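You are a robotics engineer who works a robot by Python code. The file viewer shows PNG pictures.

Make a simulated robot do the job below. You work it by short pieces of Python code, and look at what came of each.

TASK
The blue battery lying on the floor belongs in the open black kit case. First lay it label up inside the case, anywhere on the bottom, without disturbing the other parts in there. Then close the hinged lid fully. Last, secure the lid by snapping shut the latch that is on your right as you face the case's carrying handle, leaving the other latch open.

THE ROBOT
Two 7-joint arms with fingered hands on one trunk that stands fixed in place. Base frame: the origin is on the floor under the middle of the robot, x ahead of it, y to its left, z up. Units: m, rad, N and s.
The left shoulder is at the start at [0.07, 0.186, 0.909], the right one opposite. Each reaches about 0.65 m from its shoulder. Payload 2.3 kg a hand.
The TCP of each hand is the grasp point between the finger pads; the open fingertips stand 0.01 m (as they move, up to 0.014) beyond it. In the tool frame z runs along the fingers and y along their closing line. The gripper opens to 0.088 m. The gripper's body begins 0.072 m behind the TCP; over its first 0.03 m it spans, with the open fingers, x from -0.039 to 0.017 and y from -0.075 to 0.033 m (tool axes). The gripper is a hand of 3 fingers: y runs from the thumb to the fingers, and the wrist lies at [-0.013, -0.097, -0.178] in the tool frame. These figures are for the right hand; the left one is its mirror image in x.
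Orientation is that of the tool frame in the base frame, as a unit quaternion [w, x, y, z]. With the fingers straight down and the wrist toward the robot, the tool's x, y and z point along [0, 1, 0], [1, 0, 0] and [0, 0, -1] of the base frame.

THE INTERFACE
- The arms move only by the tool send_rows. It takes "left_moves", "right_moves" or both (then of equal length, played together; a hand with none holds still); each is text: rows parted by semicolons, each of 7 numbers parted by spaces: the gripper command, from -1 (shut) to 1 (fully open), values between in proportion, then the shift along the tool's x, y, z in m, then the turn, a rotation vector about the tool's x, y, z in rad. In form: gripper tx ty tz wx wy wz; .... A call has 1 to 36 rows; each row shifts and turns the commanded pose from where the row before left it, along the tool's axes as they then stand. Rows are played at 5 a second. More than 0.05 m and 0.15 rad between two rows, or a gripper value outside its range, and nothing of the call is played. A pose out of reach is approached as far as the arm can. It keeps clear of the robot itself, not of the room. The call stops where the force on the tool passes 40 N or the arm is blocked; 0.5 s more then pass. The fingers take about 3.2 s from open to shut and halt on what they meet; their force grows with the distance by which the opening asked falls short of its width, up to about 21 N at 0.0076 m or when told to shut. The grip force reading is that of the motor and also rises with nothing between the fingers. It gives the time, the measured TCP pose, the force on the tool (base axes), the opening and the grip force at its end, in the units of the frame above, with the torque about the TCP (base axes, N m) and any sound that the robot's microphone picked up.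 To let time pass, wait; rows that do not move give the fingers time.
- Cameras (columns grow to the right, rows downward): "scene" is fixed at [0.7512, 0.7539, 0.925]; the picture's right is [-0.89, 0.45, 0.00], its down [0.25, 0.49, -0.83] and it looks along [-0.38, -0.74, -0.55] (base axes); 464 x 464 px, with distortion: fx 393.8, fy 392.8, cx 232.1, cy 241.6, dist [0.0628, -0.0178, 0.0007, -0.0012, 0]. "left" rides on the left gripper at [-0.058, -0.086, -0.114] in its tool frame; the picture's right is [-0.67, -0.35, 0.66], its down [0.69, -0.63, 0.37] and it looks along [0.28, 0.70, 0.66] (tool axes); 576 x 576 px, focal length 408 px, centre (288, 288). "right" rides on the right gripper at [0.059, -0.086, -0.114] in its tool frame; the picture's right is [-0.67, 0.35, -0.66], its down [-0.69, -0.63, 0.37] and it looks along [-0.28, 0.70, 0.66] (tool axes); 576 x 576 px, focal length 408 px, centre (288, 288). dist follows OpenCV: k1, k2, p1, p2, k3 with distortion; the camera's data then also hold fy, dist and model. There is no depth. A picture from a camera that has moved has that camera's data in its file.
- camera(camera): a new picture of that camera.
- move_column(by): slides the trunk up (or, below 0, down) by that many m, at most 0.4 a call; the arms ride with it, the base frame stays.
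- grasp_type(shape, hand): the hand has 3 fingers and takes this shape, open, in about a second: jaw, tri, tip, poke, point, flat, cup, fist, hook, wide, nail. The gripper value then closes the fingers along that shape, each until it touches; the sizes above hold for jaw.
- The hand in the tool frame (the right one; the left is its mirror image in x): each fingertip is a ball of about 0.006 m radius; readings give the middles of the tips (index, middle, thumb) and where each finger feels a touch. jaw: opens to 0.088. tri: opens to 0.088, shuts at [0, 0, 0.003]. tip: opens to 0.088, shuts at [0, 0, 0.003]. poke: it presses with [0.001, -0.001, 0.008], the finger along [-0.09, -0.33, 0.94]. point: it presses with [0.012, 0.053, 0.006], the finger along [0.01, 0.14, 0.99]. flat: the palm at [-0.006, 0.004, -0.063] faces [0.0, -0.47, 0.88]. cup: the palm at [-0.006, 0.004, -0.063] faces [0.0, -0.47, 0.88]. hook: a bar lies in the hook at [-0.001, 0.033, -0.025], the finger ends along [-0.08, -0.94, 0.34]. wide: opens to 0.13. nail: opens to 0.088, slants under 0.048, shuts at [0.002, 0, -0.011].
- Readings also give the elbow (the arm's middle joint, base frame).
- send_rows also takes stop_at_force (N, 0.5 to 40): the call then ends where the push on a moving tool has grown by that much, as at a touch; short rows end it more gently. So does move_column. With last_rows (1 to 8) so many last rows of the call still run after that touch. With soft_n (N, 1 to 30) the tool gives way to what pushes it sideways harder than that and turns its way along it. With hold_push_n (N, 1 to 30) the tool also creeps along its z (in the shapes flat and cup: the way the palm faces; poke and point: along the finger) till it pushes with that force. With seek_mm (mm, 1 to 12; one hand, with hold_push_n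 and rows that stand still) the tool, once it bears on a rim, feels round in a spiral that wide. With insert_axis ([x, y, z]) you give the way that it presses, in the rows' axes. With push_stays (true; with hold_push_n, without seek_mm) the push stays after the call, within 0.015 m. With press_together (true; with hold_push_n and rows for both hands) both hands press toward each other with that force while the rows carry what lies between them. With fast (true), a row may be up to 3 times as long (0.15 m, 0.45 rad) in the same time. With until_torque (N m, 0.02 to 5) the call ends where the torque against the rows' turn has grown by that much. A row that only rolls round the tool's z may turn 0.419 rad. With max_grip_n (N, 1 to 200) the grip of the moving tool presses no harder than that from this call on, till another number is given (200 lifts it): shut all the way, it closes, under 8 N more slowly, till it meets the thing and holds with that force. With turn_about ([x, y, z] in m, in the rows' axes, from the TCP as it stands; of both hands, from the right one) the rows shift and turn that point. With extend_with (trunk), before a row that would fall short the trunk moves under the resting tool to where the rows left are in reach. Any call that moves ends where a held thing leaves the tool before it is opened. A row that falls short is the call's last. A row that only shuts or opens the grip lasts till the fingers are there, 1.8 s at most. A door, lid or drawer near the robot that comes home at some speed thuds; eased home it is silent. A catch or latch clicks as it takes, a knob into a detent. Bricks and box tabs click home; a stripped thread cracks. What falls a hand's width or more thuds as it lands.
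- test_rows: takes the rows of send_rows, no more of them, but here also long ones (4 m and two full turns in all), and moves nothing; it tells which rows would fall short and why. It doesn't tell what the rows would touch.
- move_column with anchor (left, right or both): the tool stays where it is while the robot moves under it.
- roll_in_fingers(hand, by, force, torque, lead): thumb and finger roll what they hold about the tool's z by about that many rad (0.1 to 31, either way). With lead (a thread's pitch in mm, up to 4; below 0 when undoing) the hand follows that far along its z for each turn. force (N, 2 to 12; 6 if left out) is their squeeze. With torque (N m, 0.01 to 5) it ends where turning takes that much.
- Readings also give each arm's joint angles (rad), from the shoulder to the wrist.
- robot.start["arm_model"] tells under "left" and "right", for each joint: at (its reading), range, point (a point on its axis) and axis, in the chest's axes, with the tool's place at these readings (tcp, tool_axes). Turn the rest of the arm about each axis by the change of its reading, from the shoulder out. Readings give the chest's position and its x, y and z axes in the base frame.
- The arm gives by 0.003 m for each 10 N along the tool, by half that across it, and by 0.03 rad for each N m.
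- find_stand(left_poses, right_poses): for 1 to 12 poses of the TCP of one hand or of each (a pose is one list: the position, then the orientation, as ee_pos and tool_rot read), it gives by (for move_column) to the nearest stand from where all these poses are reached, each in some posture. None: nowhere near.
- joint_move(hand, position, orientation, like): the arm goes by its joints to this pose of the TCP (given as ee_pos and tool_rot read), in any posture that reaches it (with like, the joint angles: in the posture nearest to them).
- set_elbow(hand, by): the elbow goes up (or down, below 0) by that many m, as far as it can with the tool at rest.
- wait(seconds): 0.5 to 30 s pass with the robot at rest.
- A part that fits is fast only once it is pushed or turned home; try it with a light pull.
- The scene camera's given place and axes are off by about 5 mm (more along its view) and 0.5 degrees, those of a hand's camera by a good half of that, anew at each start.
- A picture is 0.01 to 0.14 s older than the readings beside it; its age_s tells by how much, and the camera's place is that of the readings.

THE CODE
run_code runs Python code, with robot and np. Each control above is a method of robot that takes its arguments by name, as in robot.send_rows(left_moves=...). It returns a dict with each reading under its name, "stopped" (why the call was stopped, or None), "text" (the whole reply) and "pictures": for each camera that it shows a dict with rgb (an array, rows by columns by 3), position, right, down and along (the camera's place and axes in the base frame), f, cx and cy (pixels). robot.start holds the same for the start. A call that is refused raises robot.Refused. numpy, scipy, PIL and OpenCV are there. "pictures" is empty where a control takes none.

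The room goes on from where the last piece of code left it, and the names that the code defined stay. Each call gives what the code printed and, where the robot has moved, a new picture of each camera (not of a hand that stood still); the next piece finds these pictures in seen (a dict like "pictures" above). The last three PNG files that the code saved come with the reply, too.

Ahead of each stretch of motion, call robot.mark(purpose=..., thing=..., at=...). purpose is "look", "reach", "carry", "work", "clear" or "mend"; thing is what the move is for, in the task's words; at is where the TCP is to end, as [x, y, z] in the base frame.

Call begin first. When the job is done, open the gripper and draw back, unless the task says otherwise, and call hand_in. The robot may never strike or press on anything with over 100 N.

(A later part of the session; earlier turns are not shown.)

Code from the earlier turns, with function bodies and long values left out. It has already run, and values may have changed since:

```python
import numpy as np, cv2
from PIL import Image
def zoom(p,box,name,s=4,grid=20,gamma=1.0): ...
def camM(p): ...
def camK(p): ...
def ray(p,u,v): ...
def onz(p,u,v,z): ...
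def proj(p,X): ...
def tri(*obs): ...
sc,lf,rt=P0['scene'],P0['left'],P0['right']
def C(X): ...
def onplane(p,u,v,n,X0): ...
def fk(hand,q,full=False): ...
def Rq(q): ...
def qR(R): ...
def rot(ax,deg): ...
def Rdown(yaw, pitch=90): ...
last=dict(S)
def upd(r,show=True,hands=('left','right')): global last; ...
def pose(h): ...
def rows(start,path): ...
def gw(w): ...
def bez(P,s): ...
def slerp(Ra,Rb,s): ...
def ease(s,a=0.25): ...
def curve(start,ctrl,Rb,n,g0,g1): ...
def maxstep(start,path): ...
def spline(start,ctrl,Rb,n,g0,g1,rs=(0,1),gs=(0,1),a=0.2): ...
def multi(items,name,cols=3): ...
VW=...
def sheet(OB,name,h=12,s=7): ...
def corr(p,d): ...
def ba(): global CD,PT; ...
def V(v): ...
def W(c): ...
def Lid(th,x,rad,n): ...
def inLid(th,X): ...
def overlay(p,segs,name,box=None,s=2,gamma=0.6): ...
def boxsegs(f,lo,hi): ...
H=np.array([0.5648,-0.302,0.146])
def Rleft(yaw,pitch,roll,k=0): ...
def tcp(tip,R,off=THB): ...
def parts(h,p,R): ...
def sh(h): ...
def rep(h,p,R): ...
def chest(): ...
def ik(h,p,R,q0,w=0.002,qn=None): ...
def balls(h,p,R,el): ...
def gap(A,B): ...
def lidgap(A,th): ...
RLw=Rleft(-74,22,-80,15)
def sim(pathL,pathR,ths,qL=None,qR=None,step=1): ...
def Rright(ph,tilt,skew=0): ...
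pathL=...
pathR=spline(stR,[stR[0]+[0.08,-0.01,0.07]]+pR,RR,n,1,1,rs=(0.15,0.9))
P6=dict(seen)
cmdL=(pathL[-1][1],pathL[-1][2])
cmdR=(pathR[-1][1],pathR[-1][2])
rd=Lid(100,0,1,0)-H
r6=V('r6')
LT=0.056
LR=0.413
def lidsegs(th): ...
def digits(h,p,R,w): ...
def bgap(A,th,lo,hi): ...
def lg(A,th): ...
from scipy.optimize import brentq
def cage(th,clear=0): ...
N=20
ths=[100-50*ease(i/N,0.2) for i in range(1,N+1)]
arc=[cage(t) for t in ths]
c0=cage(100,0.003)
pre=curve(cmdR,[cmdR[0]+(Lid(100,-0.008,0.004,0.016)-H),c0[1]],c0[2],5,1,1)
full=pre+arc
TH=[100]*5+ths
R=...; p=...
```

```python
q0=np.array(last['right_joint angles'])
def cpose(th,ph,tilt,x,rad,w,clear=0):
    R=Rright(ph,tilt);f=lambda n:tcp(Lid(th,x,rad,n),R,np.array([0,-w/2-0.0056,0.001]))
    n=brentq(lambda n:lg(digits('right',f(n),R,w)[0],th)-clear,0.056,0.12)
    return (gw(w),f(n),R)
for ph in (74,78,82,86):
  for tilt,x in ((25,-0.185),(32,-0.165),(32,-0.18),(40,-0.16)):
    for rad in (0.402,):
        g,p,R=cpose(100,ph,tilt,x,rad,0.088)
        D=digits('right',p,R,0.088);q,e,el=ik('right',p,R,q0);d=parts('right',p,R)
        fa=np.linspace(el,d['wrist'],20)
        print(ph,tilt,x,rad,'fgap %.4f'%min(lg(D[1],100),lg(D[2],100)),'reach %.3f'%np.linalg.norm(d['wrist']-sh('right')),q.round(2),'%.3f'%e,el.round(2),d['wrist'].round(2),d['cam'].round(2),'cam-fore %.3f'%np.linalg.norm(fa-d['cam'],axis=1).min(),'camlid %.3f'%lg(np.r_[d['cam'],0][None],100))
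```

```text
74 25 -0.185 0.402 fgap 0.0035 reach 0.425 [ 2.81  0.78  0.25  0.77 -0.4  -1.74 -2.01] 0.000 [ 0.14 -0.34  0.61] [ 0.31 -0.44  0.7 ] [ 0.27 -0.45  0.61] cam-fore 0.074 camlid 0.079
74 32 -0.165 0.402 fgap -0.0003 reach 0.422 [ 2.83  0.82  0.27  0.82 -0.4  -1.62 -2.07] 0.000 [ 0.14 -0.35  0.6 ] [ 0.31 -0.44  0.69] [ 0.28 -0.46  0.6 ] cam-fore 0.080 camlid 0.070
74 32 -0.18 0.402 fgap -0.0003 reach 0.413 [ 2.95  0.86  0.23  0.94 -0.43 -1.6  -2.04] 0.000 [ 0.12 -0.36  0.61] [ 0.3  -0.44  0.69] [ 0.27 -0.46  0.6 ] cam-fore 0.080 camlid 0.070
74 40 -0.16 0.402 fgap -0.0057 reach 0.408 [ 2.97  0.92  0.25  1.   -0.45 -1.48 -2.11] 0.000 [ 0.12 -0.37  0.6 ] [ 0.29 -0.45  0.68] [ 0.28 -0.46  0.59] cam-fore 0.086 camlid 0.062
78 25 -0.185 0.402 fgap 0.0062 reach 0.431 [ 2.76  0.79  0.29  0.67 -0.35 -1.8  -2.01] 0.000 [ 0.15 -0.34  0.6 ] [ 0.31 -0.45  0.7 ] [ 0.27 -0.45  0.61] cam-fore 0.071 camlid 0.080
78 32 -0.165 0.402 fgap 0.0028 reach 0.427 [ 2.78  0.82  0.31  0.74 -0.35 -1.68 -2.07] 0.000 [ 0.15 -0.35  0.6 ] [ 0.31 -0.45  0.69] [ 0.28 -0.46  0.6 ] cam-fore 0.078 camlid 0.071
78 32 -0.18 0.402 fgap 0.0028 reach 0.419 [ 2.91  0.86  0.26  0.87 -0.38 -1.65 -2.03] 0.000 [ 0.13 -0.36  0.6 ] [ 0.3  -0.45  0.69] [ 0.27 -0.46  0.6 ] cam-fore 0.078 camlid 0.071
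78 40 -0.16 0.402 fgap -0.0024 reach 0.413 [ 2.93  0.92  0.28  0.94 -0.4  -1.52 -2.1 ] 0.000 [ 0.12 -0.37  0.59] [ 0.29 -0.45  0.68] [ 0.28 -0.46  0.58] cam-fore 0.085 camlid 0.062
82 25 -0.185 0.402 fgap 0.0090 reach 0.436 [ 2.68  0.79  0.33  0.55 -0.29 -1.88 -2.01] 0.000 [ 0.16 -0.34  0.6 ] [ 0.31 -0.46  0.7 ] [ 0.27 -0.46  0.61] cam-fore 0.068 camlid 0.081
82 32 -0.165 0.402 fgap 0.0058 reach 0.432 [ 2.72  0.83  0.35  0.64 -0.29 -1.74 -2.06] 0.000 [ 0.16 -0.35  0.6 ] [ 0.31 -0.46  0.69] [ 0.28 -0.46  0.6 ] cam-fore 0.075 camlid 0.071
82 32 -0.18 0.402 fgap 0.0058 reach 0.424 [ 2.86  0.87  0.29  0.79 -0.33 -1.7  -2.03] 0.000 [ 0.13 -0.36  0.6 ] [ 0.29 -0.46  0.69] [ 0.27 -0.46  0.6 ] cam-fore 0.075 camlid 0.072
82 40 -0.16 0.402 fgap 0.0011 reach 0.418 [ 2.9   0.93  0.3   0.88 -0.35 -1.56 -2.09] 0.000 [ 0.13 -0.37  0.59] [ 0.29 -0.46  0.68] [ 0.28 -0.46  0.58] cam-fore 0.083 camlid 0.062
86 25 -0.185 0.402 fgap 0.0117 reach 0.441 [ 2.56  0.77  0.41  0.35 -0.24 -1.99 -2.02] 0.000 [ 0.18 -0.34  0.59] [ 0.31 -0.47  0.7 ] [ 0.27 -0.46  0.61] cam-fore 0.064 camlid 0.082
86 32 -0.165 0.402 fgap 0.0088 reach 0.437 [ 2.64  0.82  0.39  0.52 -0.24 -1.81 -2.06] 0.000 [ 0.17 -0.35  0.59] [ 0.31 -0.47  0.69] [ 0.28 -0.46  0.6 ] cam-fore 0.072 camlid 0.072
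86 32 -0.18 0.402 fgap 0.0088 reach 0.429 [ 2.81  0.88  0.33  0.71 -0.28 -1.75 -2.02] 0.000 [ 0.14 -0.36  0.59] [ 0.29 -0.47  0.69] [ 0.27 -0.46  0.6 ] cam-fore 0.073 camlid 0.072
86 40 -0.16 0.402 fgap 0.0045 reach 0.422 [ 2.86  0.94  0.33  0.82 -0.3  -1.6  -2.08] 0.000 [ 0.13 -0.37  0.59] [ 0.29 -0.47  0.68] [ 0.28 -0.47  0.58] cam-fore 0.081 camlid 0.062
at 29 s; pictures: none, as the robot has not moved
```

```python
def cage(th,clear=0):
    s=(100-th)/50
    return cpose(th,80-30*s,29-8*min(1,2*s),-0.178,0.402-0.010*min(1,1.7*s),0.088-0.017*min(1,1.4*s),clear)
arc=[cage(t) for t in ths];c0=cage(100,0.003)
pre=curve(cmdR,[c0[1]+(Lid(100,0.005,0.02,0.0)-H),c0[1]],c0[2],6,1,1)
full=pre+arc;TH=[100]*6+ths
for t,(g,p,R) in zip(TH,full):
    D=digits('right',p,R,(g+1)*0.044);print('%.1f'%t,'%.3f'%((g+1)*0.044),[round(float(lg(d,t)),4) for d in D],[inLid(t,d[0,:3])[1:].round(3) for d in D],'%.3f'%np.linalg.norm(parts('right',p,R)['wrist']-sh('right')))
sim([(1,*cmdL)]*len(full),full,TH,step=5)
print(maxstep(cmdR,full),robot.test_rows(right_moves=rows(cmdR,full))['text'])
```

```text
100.0 0.088 [0.0146, 0.0112, 0.0177] [array([0.43 , 0.069]), array([ 0.368, -0.008]), array([ 0.374, -0.012])] 0.425
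100.0 0.088 [0.0148, 0.0094, 0.0156] [array([0.428, 0.073]), array([ 0.371, -0.009]), array([ 0.377, -0.013])] 0.428
100.0 0.088 [0.013, 0.0075, 0.014] [array([0.423, 0.076]), array([ 0.372, -0.01 ]), array([ 0.378, -0.013])] 0.430
100.0 0.088 [0.0095, 0.0054, 0.0117] [array([0.415, 0.078]), array([ 0.37 , -0.011]), array([ 0.377, -0.014])] 0.431
100.0 0.088 [0.0049, 0.0031, 0.0091] [array([0.406, 0.079]), array([ 0.367, -0.012]), array([ 0.373, -0.014])] 0.431
100.0 0.088 [0.003, 0.0018, 0.0079] [array([0.402, 0.08 ]), array([ 0.365, -0.012]), array([ 0.371, -0.015])] 0.431
99.6 0.088 [0.0, 0.0058, 0.0119] [array([0.402, 0.076]), array([ 0.365, -0.016]), array([ 0.372, -0.019])] 0.428
98.4 0.087 [-0.0, 0.0056, 0.0116] [array([0.401, 0.076]), array([ 0.366, -0.016]), array([ 0.372, -0.018])] 0.424
96.5 0.086 [-0.0, 0.0054, 0.0112] [array([0.401, 0.075]), array([ 0.367, -0.016]), array([ 0.373, -0.018])] 0.419
93.8 0.085 [0.0, 0.0052, 0.0107] [array([0.4  , 0.075]), array([ 0.368, -0.015]), array([ 0.374, -0.017])] 0.412
90.6 0.084 [-0.0, 0.0047, 0.0099] [array([0.399, 0.075]), array([ 0.369, -0.015]), array([ 0.375, -0.016])] 0.404
87.5 0.082 [0.0, 0.0043, 0.0091] [array([0.398, 0.075]), array([ 0.371, -0.014]), array([ 0.376, -0.016])] 0.397
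84.4 0.081 [0.0, 0.0038, 0.0085] [array([0.397, 0.075]), array([ 0.372, -0.013]), array([ 0.378, -0.015])] 0.391
81.2 0.079 [0.0, 0.0033, 0.0078] [array([0.396, 0.075]), array([ 0.373, -0.013]), array([ 0.379, -0.014])] 0.386
78.1 0.078 [-0.0, 0.0031, 0.007] [array([0.395, 0.074]), array([ 0.375, -0.012]), array([ 0.38 , -0.013])] 0.382
75.0 0.076 [0.0, 0.0025, 0.0064] [array([0.394, 0.074]), array([ 0.376, -0.012]), array([ 0.381, -0.012])] 0.379
71.9 0.075 [0.0, 0.0017, 0.0056] [array([0.392, 0.074]), array([ 0.377, -0.011]), array([ 0.382, -0.011])] 0.374
68.8 0.073 [0.0, 0.0017, 0.0052] [array([0.392, 0.073]), array([ 0.378, -0.01 ]), array([ 0.383, -0.011])] 0.371
65.6 0.072 [0.0, 0.0017, 0.0054] [array([0.392, 0.072]), array([ 0.38, -0.01]), array([ 0.385, -0.011])] 0.369
62.5 0.071 [0.0, 0.0022, 0.0053] [array([0.392, 0.071]), array([ 0.382, -0.01 ]), array([ 0.387, -0.011])] 0.368
59.4 0.071 [0.0, 0.0029, 0.0056] [array([0.392, 0.071]), array([ 0.384, -0.011]), array([ 0.389, -0.011])] 0.368
56.2 0.071 [0.0, 0.0036, 0.0059] [array([0.392, 0.07 ]), array([ 0.386, -0.012]), array([ 0.391, -0.012])] 0.369
53.5 0.071 [0.0, 0.0044, 0.0062] [array([0.392, 0.07 ]), array([ 0.387, -0.012]), array([ 0.392, -0.012])] 0.372
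51.6 0.071 [0.0, 0.0049, 0.0065] [array([0.392, 0.069]), array([ 0.388, -0.013]), array([ 0.393, -0.013])] 0.374
50.4 0.071 [0.0, 0.0051, 0.0067] [array([0.392, 0.069]), array([ 0.389, -0.013]), array([ 0.394, -0.013])] 0.375
50.0 0.071 [-0.0, 0.0052, 0.0067] [array([0.392, 0.069]), array([ 0.389, -0.013]), array([ 0.394, -0.013])] 0.375
0 L [ 2.31  0.18  0.59  1.06  0.16 -0.25  0.22] 0.000 R [ 2.8   0.69  0.27  0.78 -0.46 -1.62 -2.09] 0.000 [ 0.15 -0.33  0.62] gap 0.288 lidL 0.348 lidR -0.004
5 L [ 2.31  0.18  0.59  1.06  0.16 -0.25  0.22] 0.000 R [ 2.76  0.82  0.31  0.67 -0.33 -1.77 -2.05] 0.000 [ 0.15 -0.35  0.6 ] gap 0.288 lidL 0.348 lidR -0.000
10 L [ 2.31  0.18  0.59  1.06  0.16 -0.25  0.22] 0.000 R [ 2.93  0.7   0.28  1.05 -0.36 -1.58 -1.81] 0.000 [ 0.13 -0.33  0.63] gap 0.288 lidL 0.296 lidR 0.004
15 L [ 2.31  0.18  0.59  1.06  0.16 -0.25  0.22] 0.000 R [ 2.93  0.4   0.36  1.29 -0.3  -1.42 -1.51] 0.000 [ 0.14 -0.27  0.66] gap 0.194 lidL 0.190 lidR 0.005
20 L [ 2.31  0.18  0.59  1.06  0.16 -0.25  0.22] 0.000 R [ 2.88  0.07  0.48  1.38 -0.25 -1.26 -1.28] 0.000 [ 0.15 -0.19  0.67] gap 0.116 lidL 0.082 lidR 0.005
25 L [ 2.31  0.18  0.59  1.06  0.16 -0.25  0.22] 0.000 R [ 2.8  -0.17  0.53  1.32 -0.23 -1.21 -1.16] 0.000 [ 0.16 -0.14  0.66] gap 0.073 lidL 0.042 lidR 0.005
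(26, np.float64(0.022), np.float64(0.071)) every row is in reach
right fingertips at the last pose, as now bent (base frame): [[0.392, -0.028, 0.431], [0.406, -0.025, 0.434], [0.393, -0.102, 0.497]]
at 29 s; pictures: scene
```

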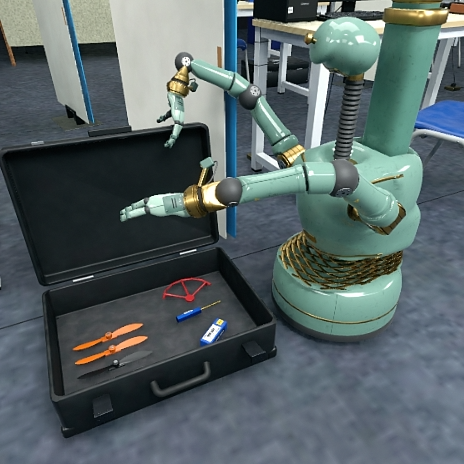

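```python
robot.mark(purpose='reach',thing='hinged lid',at=[float(v) for v in c0[1]])
r=upd(robot.send_rows(right_moves=rows(cmdR,pre)),hands=('right',));cmdR=pre[-1][1:]
print(cmdR[0]);p,R=pose('right');print([inLid(100,p+R@t) for t in np.array(last['right_fingertips'])])
```

```text
t: 30.9
right_ee_pos: [0.3804, -0.3909, 0.5216]
right_tool_rot: [0.25, -0.005, 0.964, -0.092]
right_contact_force: [-0.4, -0.6, 0.9]
right_ft_torque: [0.02, 0.0, 0.0]
right_width: 0.088
right_finger_force: 0.2
right_shape: jaw
right_fingertips: [[0.0052, 0.0491, 0.0019], [-0.0089, 0.0503, 0.0024], [-0.0006, -0.0495, 0.0012]]
right_touch: [-, -, [0.0027, -0.0364, -0.02]]
right_joint angles: [2.794, 0.841, 0.288, 0.71, -0.335, -1.754, -2.053]
right_elbow: [0.1442, -0.353, 0.6002]
right joints allow a turn about the tool's z of: [0.175, -0.175]
the right forearm leant on something, up to 34 N
trunk travel left (down, up): [-0.018, 0.822]
chest position: [0.0008, 0.0049, 0.4605]
[ 0.3826 -0.3944  0.5203]
[array([-0.1845,  0.3655, -0.0153]), array([-0.172 ,  0.3712, -0.0187]), array([-0.1797,  0.4031,  0.0759])]
at 31 s; pictures: scene, right
```

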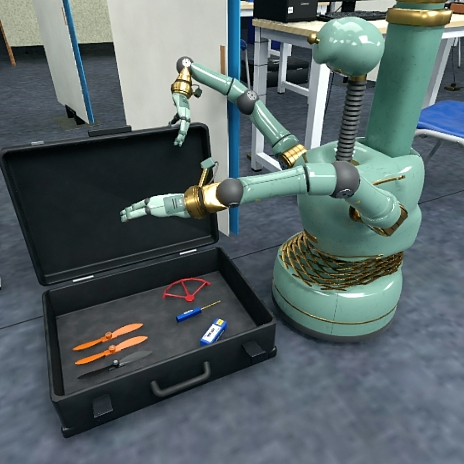

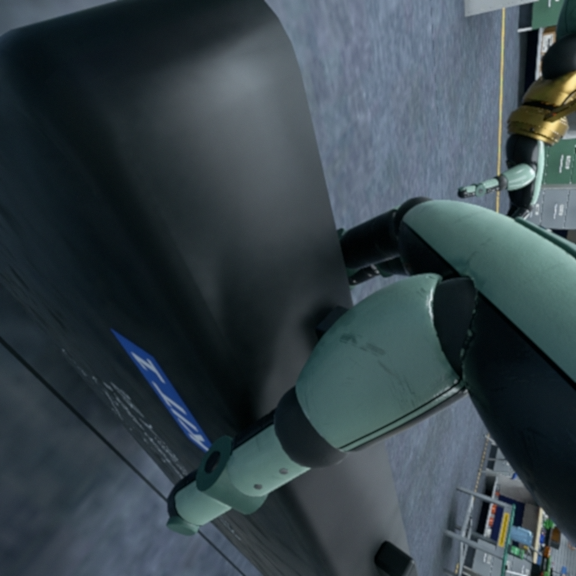

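```python
P7=dict(seen);VW['s7']=(P7['scene'],'s');VW['r7']=(P7['right'],'r')
zoom(P6['scene'],(90,0,290,260),'/tmp/1.bmp',3,20,0.9);zoom(P7['scene'],(90,0,290,260),'/tmp/2.bmp',3,20,0.9)
Image.fromarray(np.hstack([np.array(Image.open('/tmp/%d.bmp'%i)) for i in (1,2)])).save('a.png')
for z in (0,0.02,0.05,0.07,0.09): print(z,onz(V('sc'),226.5,238.5,z),onz(V('sc'),235.5,237,z))
q=np.array(last['right_joint angles'])
for g,p,R in [pre[-1]]+arc[:8]:
    q,e,el=ik('right',p,R,q);c,A=chest();pts=c+fk('right',q,True)[2]@A.T
    fa=np.linspace(pts[4]+(pts[4]-pts[5])*0.45,pts[5],30)
    print(el,pts[4],pts[5],[np.linalg.norm(fa[:,:2]-onz(V('sc'),226.5,238.5,z)[:2],axis=1).min().round(3) for z in (0,0.05,0.07,0.09)])
```

```text
0 [ 0.1425 -0.5148  0.    ] [ 0.1027 -0.5079 -0.    ]
0.02 [ 0.1557 -0.4873  0.02  ] [ 0.1167 -0.4806  0.02  ]
0.05 [ 0.1754 -0.4462  0.05  ] [ 0.1378 -0.4397  0.05  ]
0.07 [ 0.1886 -0.4187  0.07  ] [ 0.1518 -0.4124  0.07  ]
0.09 [ 0.2018 -0.3913  0.09  ] [ 0.1658 -0.3851  0.09  ]
[ 0.155  -0.3433  0.5999] [ 0.1931 -0.3893  0.6389] [ 0.3049 -0.4588  0.6964] [np.float64(0.133), np.float64(0.058), np.float64(0.027), np.float64(0.003)]
[ 0.1492 -0.3434  0.6033] [ 0.1899 -0.3875  0.6418] [ 0.3056 -0.4515  0.6982] [np.float64(0.134), np.float64(0.058), np.float64(0.028), np.float64(0.003)]
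[ 0.1447 -0.3421  0.6073] [ 0.1878 -0.3838  0.6458] [ 0.307  -0.4417  0.7014] [np.float64(0.138), np.float64(0.062), np.float64(0.031), np.float64(0.003)]
[ 0.1389 -0.3391  0.6135] [ 0.1855 -0.3768  0.652 ] [ 0.3094 -0.4252  0.7062] [np.float64(0.144), np.float64(0.068), np.float64(0.038), np.float64(0.008)]
[ 0.1333 -0.3334  0.6215] [ 0.1839 -0.3657  0.66  ] [ 0.3128 -0.4019  0.7121] [np.float64(0.155), np.float64(0.08), np.float64(0.05), np.float64(0.02)]
[ 0.1296 -0.3254  0.6302] [ 0.1838 -0.3517  0.6684] [ 0.3168 -0.375   0.7175] [np.float64(0.168), np.float64(0.095), np.float64(0.065), np.float64(0.036)]
[ 0.1279 -0.316   0.6384] [ 0.1849 -0.3363  0.676 ] [ 0.3207 -0.348   0.7215] [np.float64(0.181), np.float64(0.11), np.float64(0.082), np.float64(0.053)]
[ 0.1277 -0.3053  0.6461] [ 0.1871 -0.3198  0.6829] [ 0.3247 -0.3207  0.7241] [np.float64(0.195), np.float64(0.126), np.float64(0.099), np.float64(0.071)]
[ 0.1289 -0.2934  0.6532] [ 0.19   -0.3023  0.6888] [ 0.3287 -0.2933  0.7252] [np.float64(0.209), np.float64(0.143), np.float64(0.116), np.float64(0.09)]
at 31 s; pictures: a.png
```

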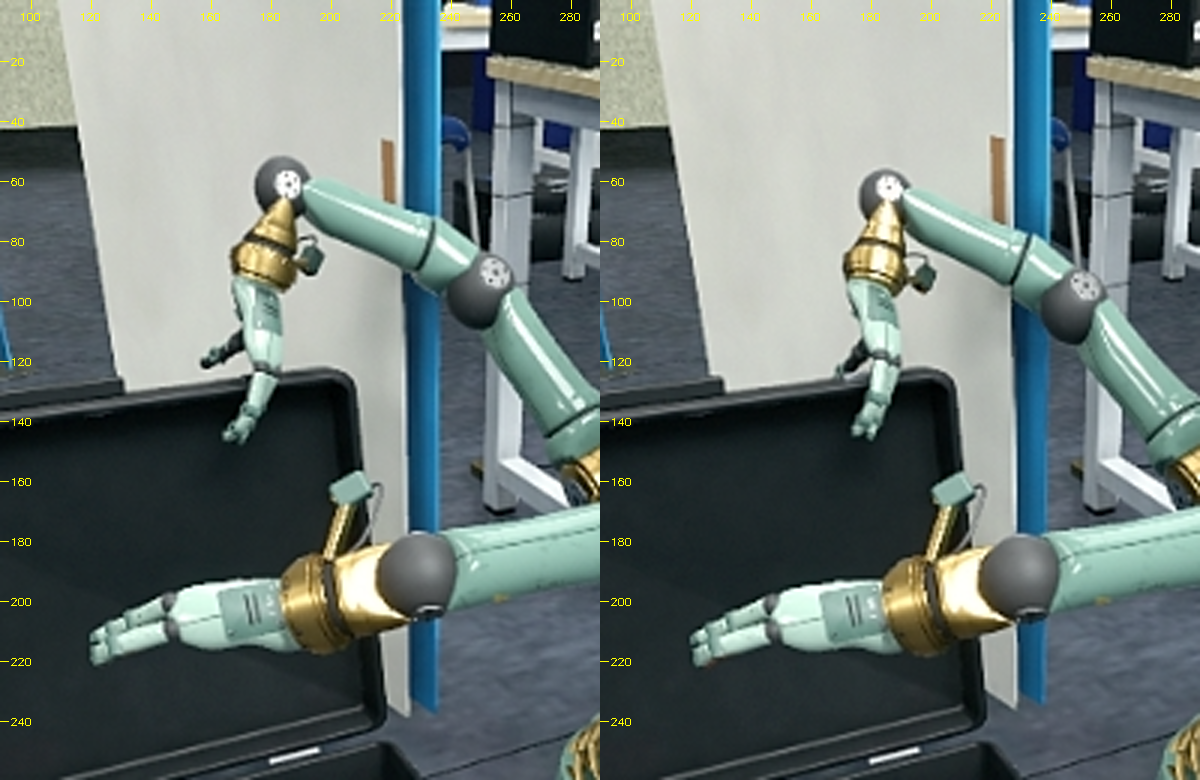

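```python
robot.mark(purpose='work',thing='hinged lid',at=[float(v) for v in arc[-1][1]])
r=upd(robot.send_rows(right_moves=rows(cmdR,arc[1:])));cmdR=arc[-1][1:]
print(cmdR[0]);p,R=pose('right');print([inLid(50,p+R@t) for t in np.array(last['right_fingertips'])])
```

```text
t: 34.5
left_ee_pos: [0.5867, 0.0112, 0.5093]
left_tool_rot: [0.4, 0.612, 0.649, -0.21]
left_contact_force: [0.5, 0.1, 0.2]
left_ft_torque: [0.01, 0.0, -0.02]
left_width: 0.0843
left_finger_force: 0.1
left_shape: jaw
left_fingertips: [[-0.005, 0.0484, 0.0038], [0.0098, 0.0492, 0.0034], [0.0003, -0.051, 0.0016]]
left_joint angles: [2.334, 0.18, 0.583, 1.112, 0.168, -0.218, 0.23]
left_elbow: [0.2481, 0.2148, 0.6035]
right_ee_pos: [0.395, -0.0771, 0.4744]
right_tool_rot: [0.165, -0.043, 0.929, -0.328]
right_contact_force: [-0.1, 1.7, -0.5]
right_ft_torque: [-0.04, 0.0, -0.01]
right_width: 0.0738
right_finger_force: 0.1
right_shape: jaw
right_fingertips: [[0.0047, 0.0449, 0.0026], [-0.0093, 0.0415, 0.0042], [0.0001, -0.0413, 0.0031]]
right_touch: [[0.0068, 0.0363, -0.0233], -, -]
right_joint angles: [2.836, -0.101, 0.522, 1.365, -0.23, -1.215, -1.187]
right_elbow: [0.1569, -0.1526, 0.6693]
right joints allow a turn about the tool's z of: [2.094, -0.698]
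the right forearm leant on something, up to 25 N
trunk travel left (down, up): [-0.018, 0.822]
chest position: [0.0036, 0.0007, 0.4605]
stopped in row 17 (right hand): the held thing left the tool; the commanded pose is now the measured one
[ 0.3954 -0.0642  0.465 ]
[array([-0.1818,  0.3888, -0.0011]), array([-0.1682,  0.3923,  0.0024]), array([-0.1772,  0.3879,  0.0851])]
at 35 s; pictures: scene, right
```

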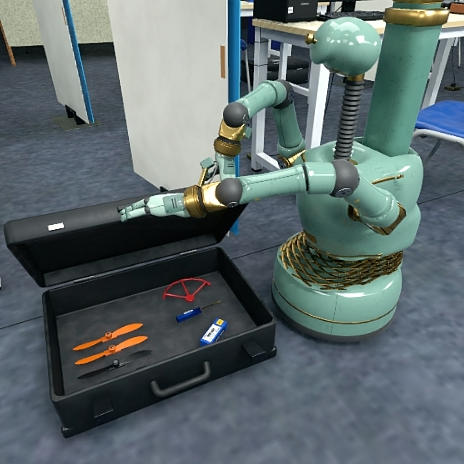

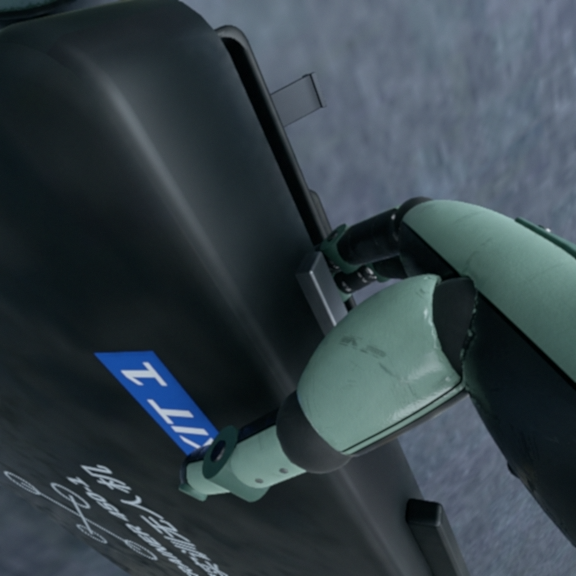

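```python
P8=dict(seen);P8['left']=robot.camera(camera='left')['pictures']['left']
VW['s8']=(P8['scene'],'s');VW['r8']=(P8['right'],'r');VW['l8']=(P8['left'],'l')
cmdR=pose('right');p,R=cmdR
X=p+R@np.array([0.0068,0.0363,-0.0233]);c=C(X);print('touch',c,np.hypot(c[1],c[2]),np.degrees(np.arctan2(c[2],c[1])))
th0=51.0
overlay(V('l8'),lidsegs(th0),'a.png',None,2);overlay(V('r8'),lidsegs(th0),'b.png',None,2)
d=np.dstack([P6['scene']['rgb'].mean(2),P8['scene']['rgb'].mean(2),P8['scene']['rgb'].mean(2)]).astype(np.uint8)
zoom({'rgb':d},(0,0,330,464),'c.png',2,20,0.8)
```

```text
touch [-0.193   0.2586  0.3209] 0.4121292704582316 51.13140189842382
at 35 s; pictures: a.png, b.png, c.png
```

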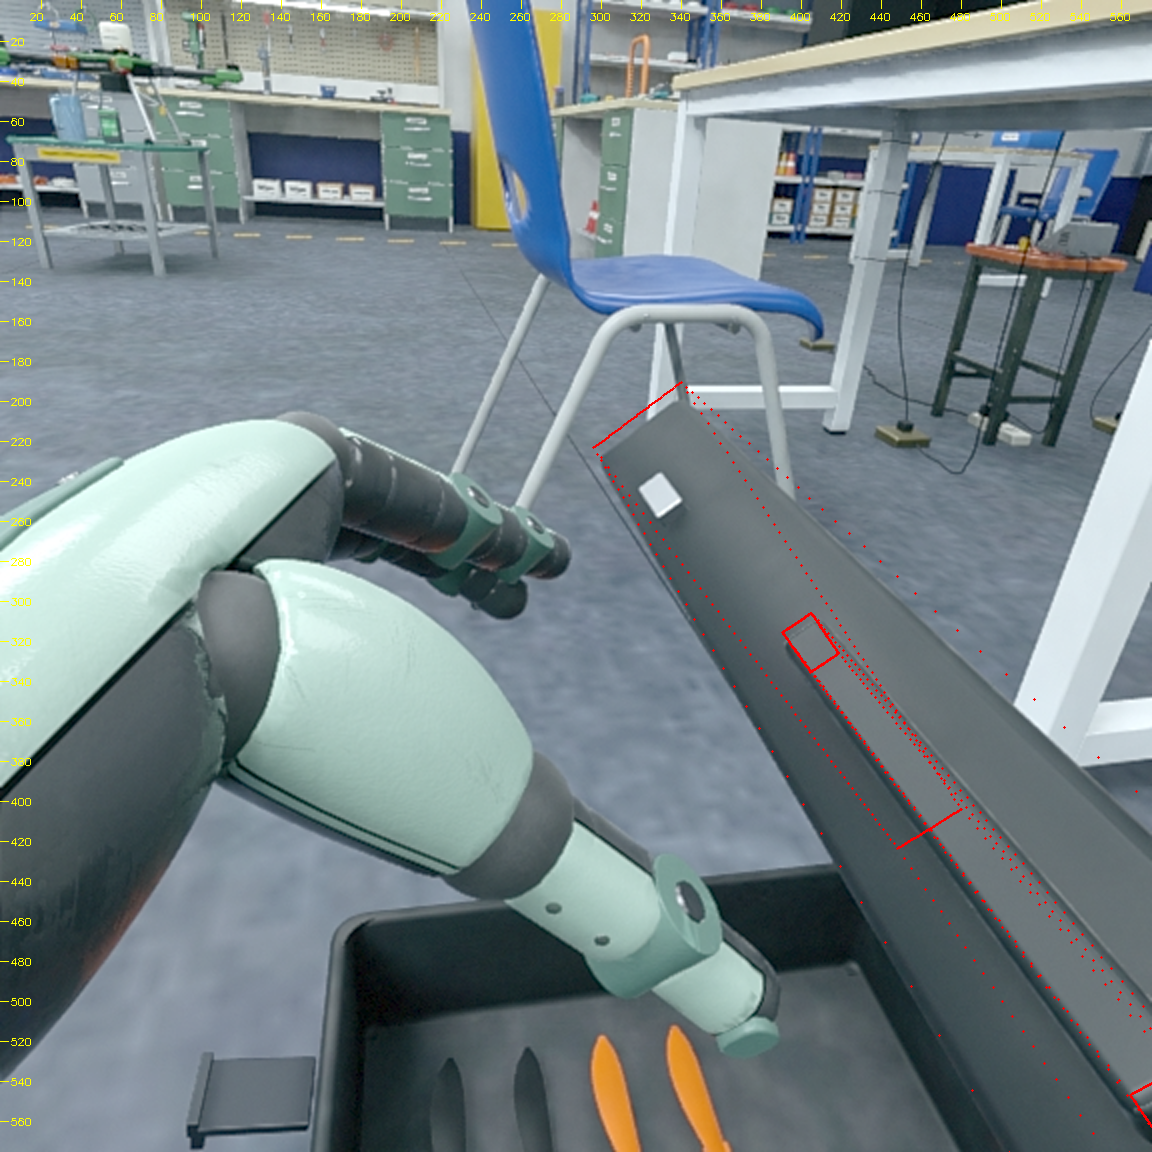

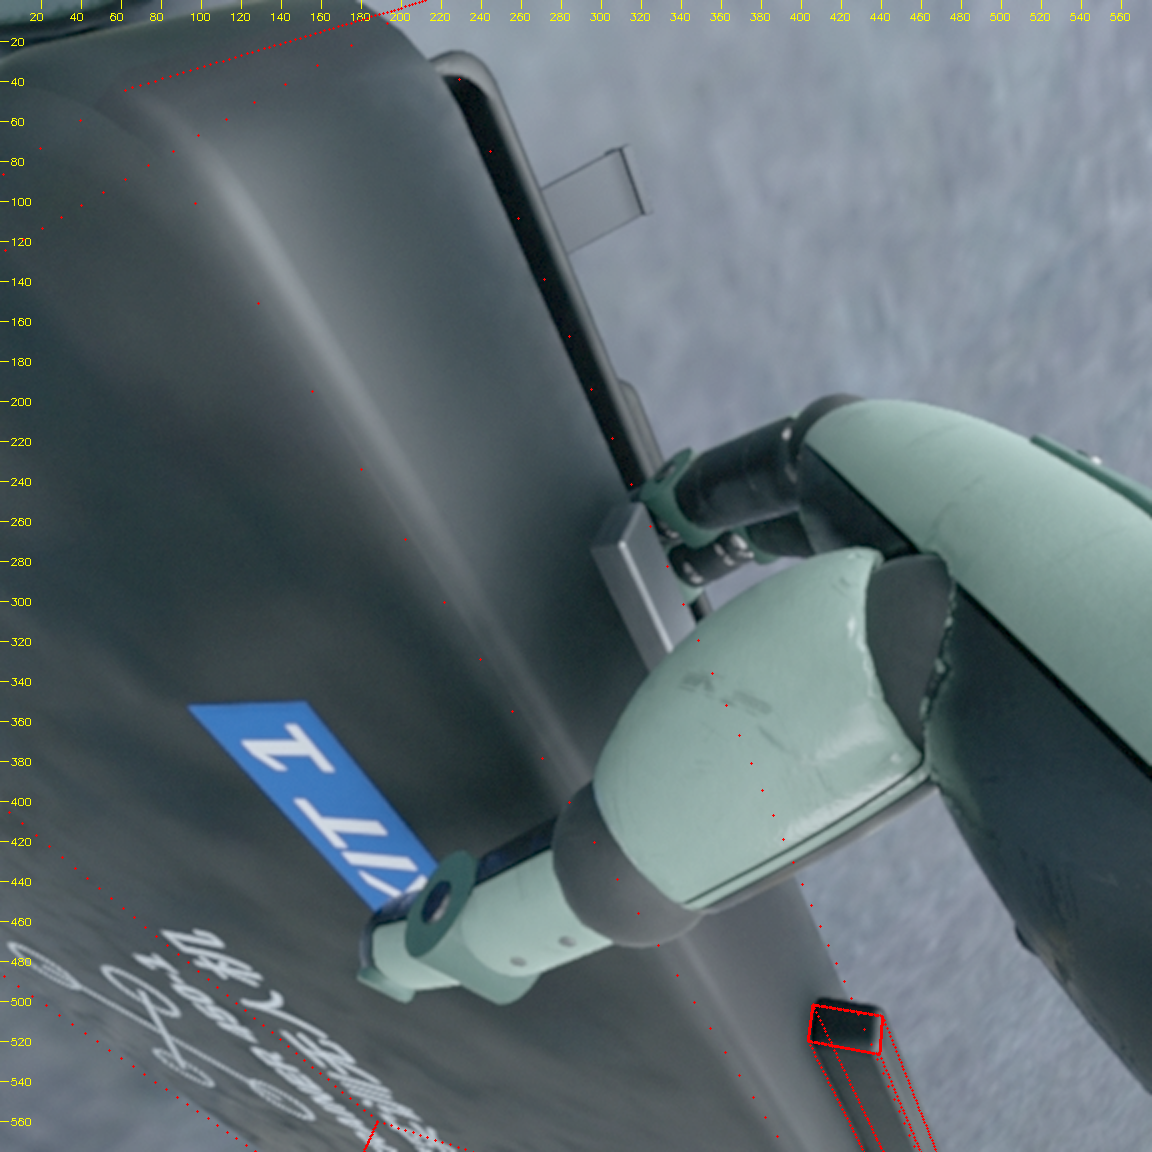

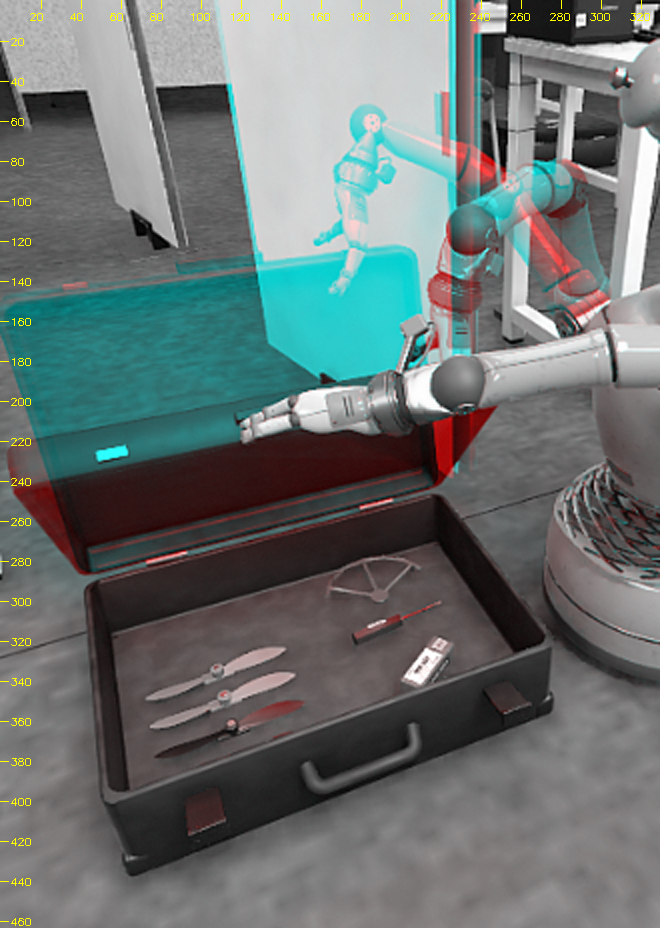

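```python
LR=0.412;th0=50.9
THL=np.array(last['left_fingertips'][2]);XL=-0.033
def alllid(A,th): return min(lg(A,th),bgap(A,th,[-0.06,LR,0.021],[0.06,0.430,0.030]))
pT=tcp(Lid(th0,XL,0.4200,0.011),RLw,THL)
path=curve(cmdL,[tcp(Lid(th0,XL,0.44,0.007),RLw,THL),pT],RLw,8,1,1)
for g,p,R in path:
    D=digits('left',p,R,0.088);print([round(float(alllid(d,th0)),4) for d in D])
sim(path,[(1,*cmdR)]*8,[th0]*8,step=7)
t=robot.test_rows(left_moves=rows(cmdL,path))['text'];print(t)
if t.startswith('every'):
    robot.mark(purpose='reach',thing='hinged lid',at=[float(v) for v in pT])
    r=upd(robot.send_rows(left_moves=rows(cmdL,path)));cmdL=path[-1][1:]
    p,R=pose('left');print(pT,[inLid(th0,p+R@t) for t in np.array(last['left_fingertips'])])
```

```text
[0.0392, 0.0621, 0.0664]
[0.0319, 0.0549, 0.059]
[0.0229, 0.046, 0.0498]
[0.0149, 0.0375, 0.0413]
[0.0085, 0.0297, 0.0335]
[0.0051, 0.0223, 0.0265]
[0.0037, 0.017, 0.0219]
[0.0025, 0.0153, 0.0205]
0 L [ 2.31  0.16  0.59  1.06  0.17 -0.24  0.23] 0.000 R [ 2.82 -0.1   0.52  1.35 -0.23 -1.22 -1.19] 0.000 [ 0.16 -0.15  0.67] gap 0.079 lidL 0.041 lidR -0.004
7 L [ 2.26  0.03  0.57  1.02  0.2  -0.16  0.29] 0.000 R [ 2.82 -0.1   0.52  1.35 -0.23 -1.22 -1.19] 0.000 [ 0.16 -0.15  0.67] gap 0.052 lidL -0.002 lidR -0.004
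every row is in reach
left fingertips at the last pose, as now bent (base frame): [[0.635, -0.034, 0.502], [0.637, -0.024, 0.491], [0.54, -0.045, 0.478]]
t: 36.5
left_ee_pos: [0.5888, -0.0351, 0.4894]
left_tool_rot: [0.401, 0.612, 0.648, -0.212]
left_contact_force: [0.0, -1.0, 0.9]
left_ft_torque: [-0.02, 0.03, 0.02]
left_width: 0.0843
left_finger_force: 0.1
left_shape: jaw
left_fingertips: [[-0.005, 0.0484, 0.0038], [0.0098, 0.0492, 0.0034], [0.0003, -0.051, 0.0016]]
left_joint angles: [2.283, 0.035, 0.567, 1.065, 0.201, -0.14, 0.291]
left_elbow: [0.258, 0.1815, 0.5963]
right_ee_pos: [0.3953, -0.077, 0.4742]
right_tool_rot: [0.166, -0.042, 0.93, -0.327]
right_contact_force: [-0.6, 2.8, -2.1]
right_ft_torque: [-0.08, -0.04, -0.03]
right_width: 0.0703
right_finger_force: 0.1
right_shape: jaw
right_fingertips: [[0.0053, 0.0407, 0.0029], [-0.0089, 0.0428, 0.0039], [-0.0001, -0.0416, 0.0026]]
right_touch: [[0.0074, 0.0359, -0.0232], -, -]
right_joint angles: [2.836, -0.099, 0.522, 1.365, -0.229, -1.213, -1.187]
right_elbow: [0.1569, -0.1526, 0.6693]
left joints allow a turn about the tool's z of: [0.873, -0.698]
trunk travel left (down, up): [-0.018, 0.822]
chest position: [0.0036, 0.0006, 0.4605]
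[ 0.5903 -0.0354  0.4912] [array([0.0609, 0.4469, 0.0137]), array([ 0.0622,  0.4444, -0.0008]), array([-0.0345,  0.4188,  0.0098])]
at 37 s; pictures: scene, right, left
```

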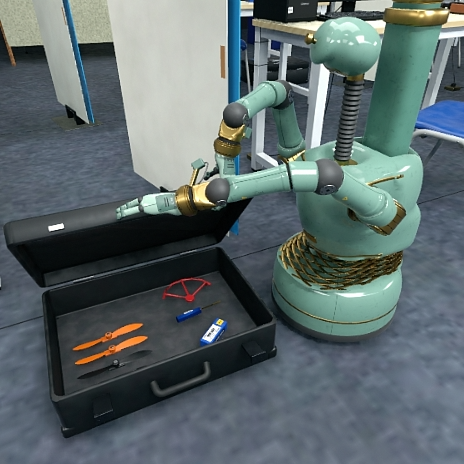

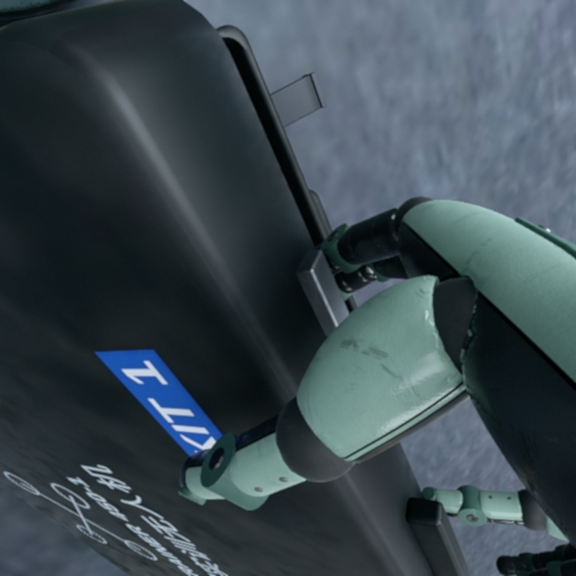

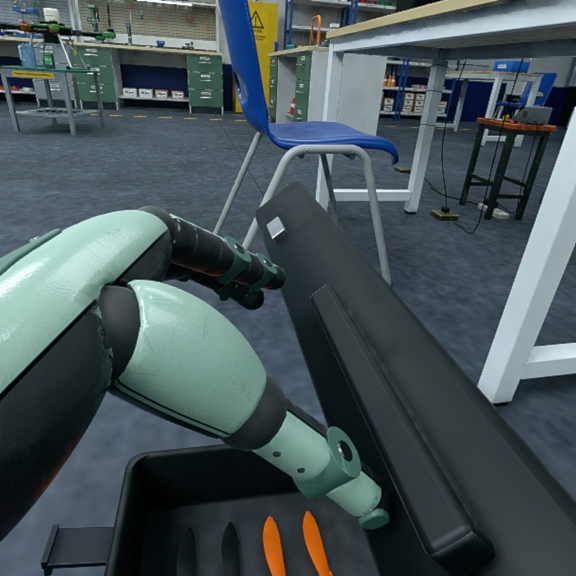

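```python
P9=dict(seen)
nrm=Lid(th0,0,0,1)-H;rd=Lid(th0,0,1,0)-H
path=[(gw(0.0703+0.0177*i/3),cmdR[0]-nrm*0.005*i/3+rd*0.004*i/3,cmdR[1]) for i in (1,2,3)]
robot.mark(purpose='work',thing='hinged lid',at=[float(v) for v in path[-1][1]])
r=upd(robot.send_rows(right_moves=rows(cmdR,path)));cmdR=path[-1][1:]
def touches(h):
    p,R=pose(h)
    for t in r.get(h+'_touch',[]):
        if t is not None and not isinstance(t,str):
            c=C(p+R@np.array(t));print(h,'touch',c,'rad %.4f ang %.2f'%(np.hypot(c[1],c[2]),np.degrees(np.arctan2(c[2],c[1]))))
print(r.get('left_touch'));touches('left');touches('right')
```

```text
t: 38.4
left_ee_pos: [0.5884, -0.0348, 0.4891]
left_tool_rot: [0.401, 0.613, 0.648, -0.211]
left_contact_force: [0.0, 0.4, -0.9]
left_ft_torque: [-0.01, 0.01, -0.02]
left_width: 0.0849
left_finger_force: 0.0
left_shape: jaw
left_fingertips: [[-0.005, 0.0484, 0.0038], [0.0098, 0.0492, 0.0034], [0.001, -0.0496, 0.0007]]
left_touch: [-, -, [-0.0052, -0.05, 0.0024]]
left_joint angles: [2.283, 0.037, 0.571, 1.068, 0.199, -0.138, 0.288]
left_elbow: [0.2577, 0.1826, 0.5934]
right_ee_pos: [0.3947, -0.0706, 0.4731]
right_tool_rot: [0.166, -0.043, 0.93, -0.326]
right_contact_force: [0.6, 2.1, -1.7]
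right_ft_torque: [0.01, -0.02, -0.06]
right_width: 0.0832
right_finger_force: 0.1
right_shape: jaw
right_fingertips: [[0.0052, 0.0515, 0.0012], [-0.0091, 0.0506, 0.0039], [0.0, -0.0501, 0.001]]
right_touch: [[0.007, 0.0371, -0.0207], -, -]
right_joint angles: [2.831, -0.113, 0.529, 1.351, -0.223, -1.216, -1.178]
right_elbow: [0.1551, -0.1474, 0.6702]
right joints allow a turn about the tool's z of: [1.92, -0.698]
trunk travel left (down, up): [-0.018, 0.822]
chest position: [0.0036, 0.0007, 0.4605]
[None, None, [-0.0052, -0.05, 0.0024]]
left touch [-0.034   0.253   0.3348] rad 0.4197 ang 52.93
right touch [-0.1929  0.2642  0.3173] rad 0.4129 ang 50.22
at 38 s; pictures: scene, right
```

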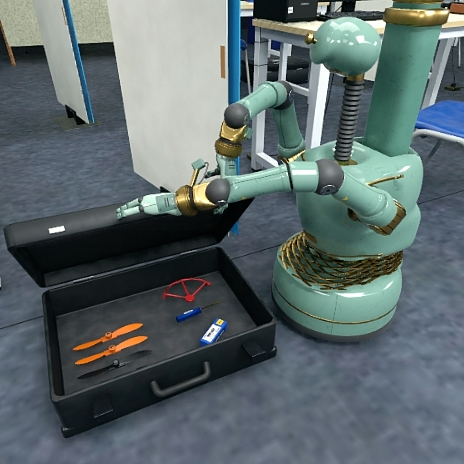

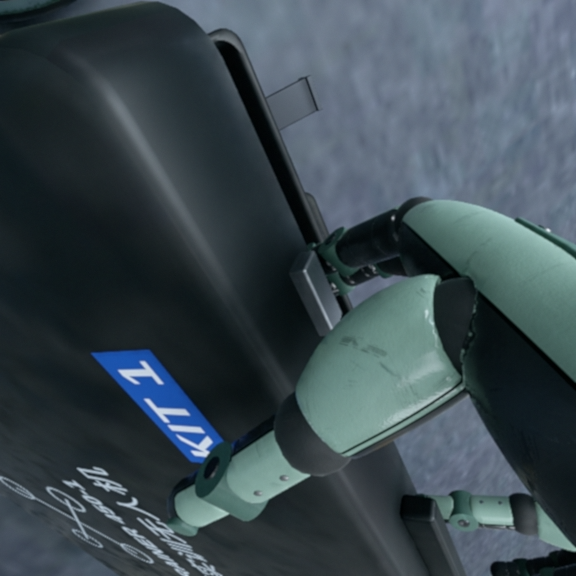

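```python
p1=cmdR[0]-nrm*0.008+rd*0.004
pEnd=p1+rd*0.06+np.array([-0.015,-0.07,0.02])
path=[(1,cmdR[0]+(p1-cmdR[0])*i/2,cmdR[1]) for i in (1,2)]
path2=spline((p1,cmdR[1]),[p1+rd*0.04,p1+rd*0.07+[0,0,0.005],pEnd],cmdR[1],8,1,1)
for g,p,R in path+path2:
    D=digits('right',p,R,0.088);print([round(float(alllid(d,50)),4) for d in D],'%.3f'%np.linalg.norm(parts('right',p,R)['wrist']-sh('right')))
sim([(1,*cmdL)]*8,path2,[50]*8,step=2)
t=robot.test_rows(right_moves=rows(cmdR,path+path2))['text'];print(t)
```

```text
[0.0144, 0.0051, 0.0072] 0.376
[0.0114, 0.0095, 0.0117] 0.377
[0.0135, 0.0114, 0.0126] 0.381
[0.02, 0.0137, 0.0158] 0.392
[0.0317, 0.0221, 0.0264] 0.405
[0.0486, 0.0297, 0.0347] 0.413
[0.0616, 0.0279, 0.0329] 0.411
[0.0729, 0.0207, 0.0257] 0.405
[0.0824, 0.0126, 0.0176] 0.399
[0.0855, 0.0096, 0.0146] 0.397
0 L [ 2.26  0.03  0.57  1.02  0.2  -0.16  0.29] 0.000 R [ 2.8  -0.16  0.54  1.28 -0.21 -1.25 -1.16] 0.000 [ 0.17 -0.14  0.66] gap 0.044 lidL -0.002 lidR 0.004
2 L [ 2.26  0.03  0.57  1.02  0.2  -0.16  0.29] 0.000 R [ 2.76 -0.22  0.56  1.04 -0.19 -1.42 -1.16] 0.000 [ 0.17 -0.12  0.66] gap 0.039 lidL -0.002 lidR 0.015
4 L [ 2.26  0.03  0.57  1.02  0.2  -0.16  0.29] 0.000 R [ 2.78 -0.18  0.55  0.97 -0.2  -1.53 -1.2 ] 0.000 [ 0.17 -0.13  0.66] gap 0.053 lidL -0.002 lidR 0.022
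6 L [ 2.26  0.03  0.57  1.02  0.2  -0.16  0.29] 0.000 R [ 2.85 -0.08  0.53  1.1  -0.22 -1.5  -1.25] 0.000 [ 0.15 -0.16  0.67] gap 0.070 lidL -0.002 lidR 0.007
every row is in reach
right fingertips at the last pose, as now bent (base frame): [[0.379, -0.058, 0.504], [0.393, -0.057, 0.507], [0.381, -0.135, 0.569]]
at 38 s; pictures: scene
```

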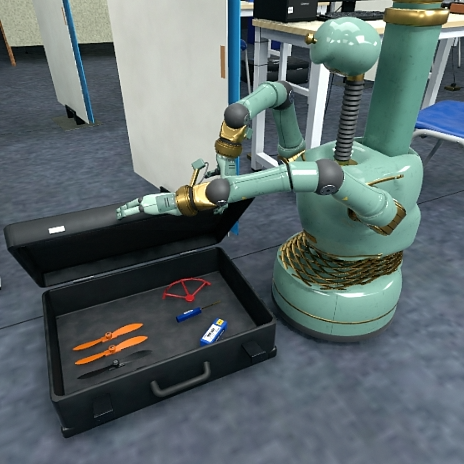

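```python
THL=np.array([0.0005,-0.05,0.001])
def lower(s):
    th=50*(1-s);R=Rleft(-74+25*s,22-2*s,-80,15*(1-s))
    return (1,tcp(Lid(th,XL,0.4198,0.013-0.004*s),R,THL),R)
def prof(u):
    # quick start, long gentle finish
    g=np.linspace(0,1,400);v=np.minimum(np.minimum(g/0.15,1),(1-g)/0.4+0.06);c=np.cumsum(v);return float(np.interp(u,g,c/c[-1]))
NL=24
low=[lower(prof(i/NL)) for i in range(1,NL+1)]
low+=[(1,low[-1][1]+np.array([0,0,-0.0025*i]),low[-1][2]) for i in (1,2)]
pEnd=p1+rd*0.06+np.array([-0.015,-0.045,0.02])
path2=spline((p1,cmdR[1]),[p1+rd*0.04,p1+rd*0.065+[0,-0.005,0.005],pEnd],cmdR[1],7,1,1)
sim(low,[path2[-1]]*len(low),[50*(1-prof(i/NL)) for i in range(1,NL+3)],step=5)
rep('left',*low[-1][1:]);print(maxstep(cmdL,low),low[0][1]-cmdL[0])
t=robot.test_rows(left_moves=rows(cmdL,low))['text'];print(t)
if t.startswith('every'):
    robot.mark(purpose='clear',thing='hinged lid',at=[float(v) for v in pEnd])
    r=upd(robot.send_rows(right_moves=rows(cmdR,path)));cmdR=path[-1][1:];touches('left');touches('right')
    if r.get('left_touch') and not r.get('right_touch') and not r['stopped']:
        r=upd(robot.send_rows(right_moves=rows(cmdR,path2)));cmdR=path2[-1][1:];touches('left')
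```

```text
0 L [ 2.26  0.06  0.59  1.06  0.19 -0.13  0.27] 0.000 R [ 2.83 -0.14  0.55  1.03 -0.2  -1.53 -1.22] 0.000 [ 0.16 -0.14  0.67] gap 0.067 lidL -0.003 lidR 0.019
5 L [2.11 0.39 0.76 1.37 0.01 0.17 0.14] 0.000 R [ 2.83 -0.14  0.55  1.03 -0.2  -1.53 -1.22] 0.000 [ 0.16 -0.14  0.67] gap 0.088 lidL -0.003 lidR 0.064
10 L [ 1.72  0.66  1.01  1.45 -0.36  0.37  0.18] 0.000 R [ 2.83 -0.14  0.55  1.03 -0.2  -1.53 -1.22] 0.000 [ 0.16 -0.14  0.67] gap 0.152 lidL -0.003 lidR 0.162
15 L [ 1.28  0.66  1.23  1.24 -0.85  0.49  0.51] 0.000 R [ 2.83 -0.14  0.55  1.03 -0.2  -1.53 -1.22] 0.000 [ 0.16 -0.14  0.67] gap 0.232 lidL -0.003 lidR 0.248
20 L [ 1.06  0.51  1.25  0.91 -1.12  0.59  0.84] 0.000 R [ 2.83 -0.14  0.55  1.03 -0.2  -1.53 -1.22] 0.000 [ 0.16 -0.14  0.67] gap 0.281 lidL -0.003 lidR 0.293
25 L [ 1.01  0.43  1.23  0.75 -1.19  0.61  0.97] 0.000 R [ 2.83 -0.14  0.55  1.03 -0.2  -1.53 -1.22] 0.000 [ 0.16 -0.14  0.67] gap 0.279 lidL -0.003 lidR 0.301
left reach 0.426 {'wrist': [0.4, 0.222, 0.192], 'cam': [0.454, 0.157, 0.239], 'thumb': [0.548, 0.119, 0.151], 'idx': [0.626, 0.176, 0.171], 'mid': [0.627, 0.181, 0.158], 'knuck': [0.571, 0.22, 0.189]}
(26, np.float64(0.0215), np.float64(0.029)) [-0.0006  0.0054 -0.0052]
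every row is in reach
left fingertips at the last pose, as now bent (base frame): [[0.623, 0.173, 0.169], [0.622, 0.179, 0.155], [0.545, 0.118, 0.148]]
t: 39.3
left_ee_pos: [0.5884, -0.0353, 0.4891]
left_tool_rot: [0.401, 0.613, 0.648, -0.211]
left_contact_force: [0.4, 1.9, -0.5]
left_ft_torque: [0.05, -0.04, -0.05]
left_width: 0.0812
left_finger_force: 0.1
left_shape: jaw
left_fingertips: [[-0.005, 0.0484, 0.0038], [0.0098, 0.0492, 0.0034], [0.0007, -0.051, 0.0014]]
left_touch: [-, -, [-0.0039, -0.0514, 0.0025]]
left_joint angles: [2.281, 0.037, 0.571, 1.068, 0.199, -0.138, 0.288]
left_elbow: [0.2577, 0.1826, 0.5934]
right_ee_pos: [0.3954, -0.0641, 0.4731]
right_tool_rot: [0.165, -0.042, 0.93, -0.326]
right_contact_force: [0.2, -0.1, 0.7]
right_ft_torque: [0.02, 0.0, 0.02]
right_width: 0.082
right_finger_force: 0.1
right_shape: jaw
right_fingertips: [[0.0049, 0.0456, 0.0036], [-0.0091, 0.0506, 0.0039], [0.0, -0.0501, 0.001]]
right_joint angles: [2.817, -0.136, 0.536, 1.33, -0.218, -1.22, -1.166]
right_elbow: [0.1595, -0.1433, 0.6691]
right joints allow a turn about the tool's z of: [1.92, -0.698]
trunk travel left (down, up): [-0.018, 0.822]
chest position: [0.0036, 0.0004, 0.4605]
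left touch [-0.0352  0.2529  0.3335] rad 0.4185 ang 52.82
t: 41.5
left_ee_pos: [0.5883, -0.0351, 0.489]
left_tool_rot: [0.4, 0.613, 0.647, -0.211]
left_contact_force: [-0.4, 1.4, -2.8]
left_ft_torque: [0.06, -0.08, -0.09]
left_width: 0.0779
left_finger_force: 0.1
left_shape: jaw
left_fingertips: [[-0.005, 0.0484, 0.0038], [0.0098, 0.0492, 0.0034], [-0.0009, -0.0483, 0.0008]]
left_touch: [-, -, [-0.005, -0.0493, 0.0023]]
left_joint angles: [2.281, 0.038, 0.572, 1.068, 0.197, -0.138, 0.286]
left_elbow: [0.2566, 0.1805, 0.5951]
right_ee_pos: [0.382, -0.0694, 0.538]
right_tool_rot: [0.165, -0.043, 0.93, -0.326]
right_contact_force: [-0.1, -0.2, -0.7]
right_ft_torque: [0.0, 0.0, 0.0]
right_width: 0.082
right_finger_force: 0.0
right_shape: jaw
right_fingertips: [[0.0052, 0.0468, 0.0034], [-0.0091, 0.0506, 0.0039], [0.0, -0.0501, 0.001]]
right_joint angles: [2.822, -0.106, 0.606, 1.038, -0.26, -1.532, -1.185]
right_elbow: [0.1592, -0.1452, 0.6676]
right joints allow a turn about the tool's z of: [2.269, -0.349]
trunk travel left (down, up): [-0.018, 0.822]
chest position: [0.0036, 0.0005, 0.4604]
left touch [-0.0335  0.2531  0.3348] rad 0.4197 ang 52.91
at 42 s; pictures: scene, right, left
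```

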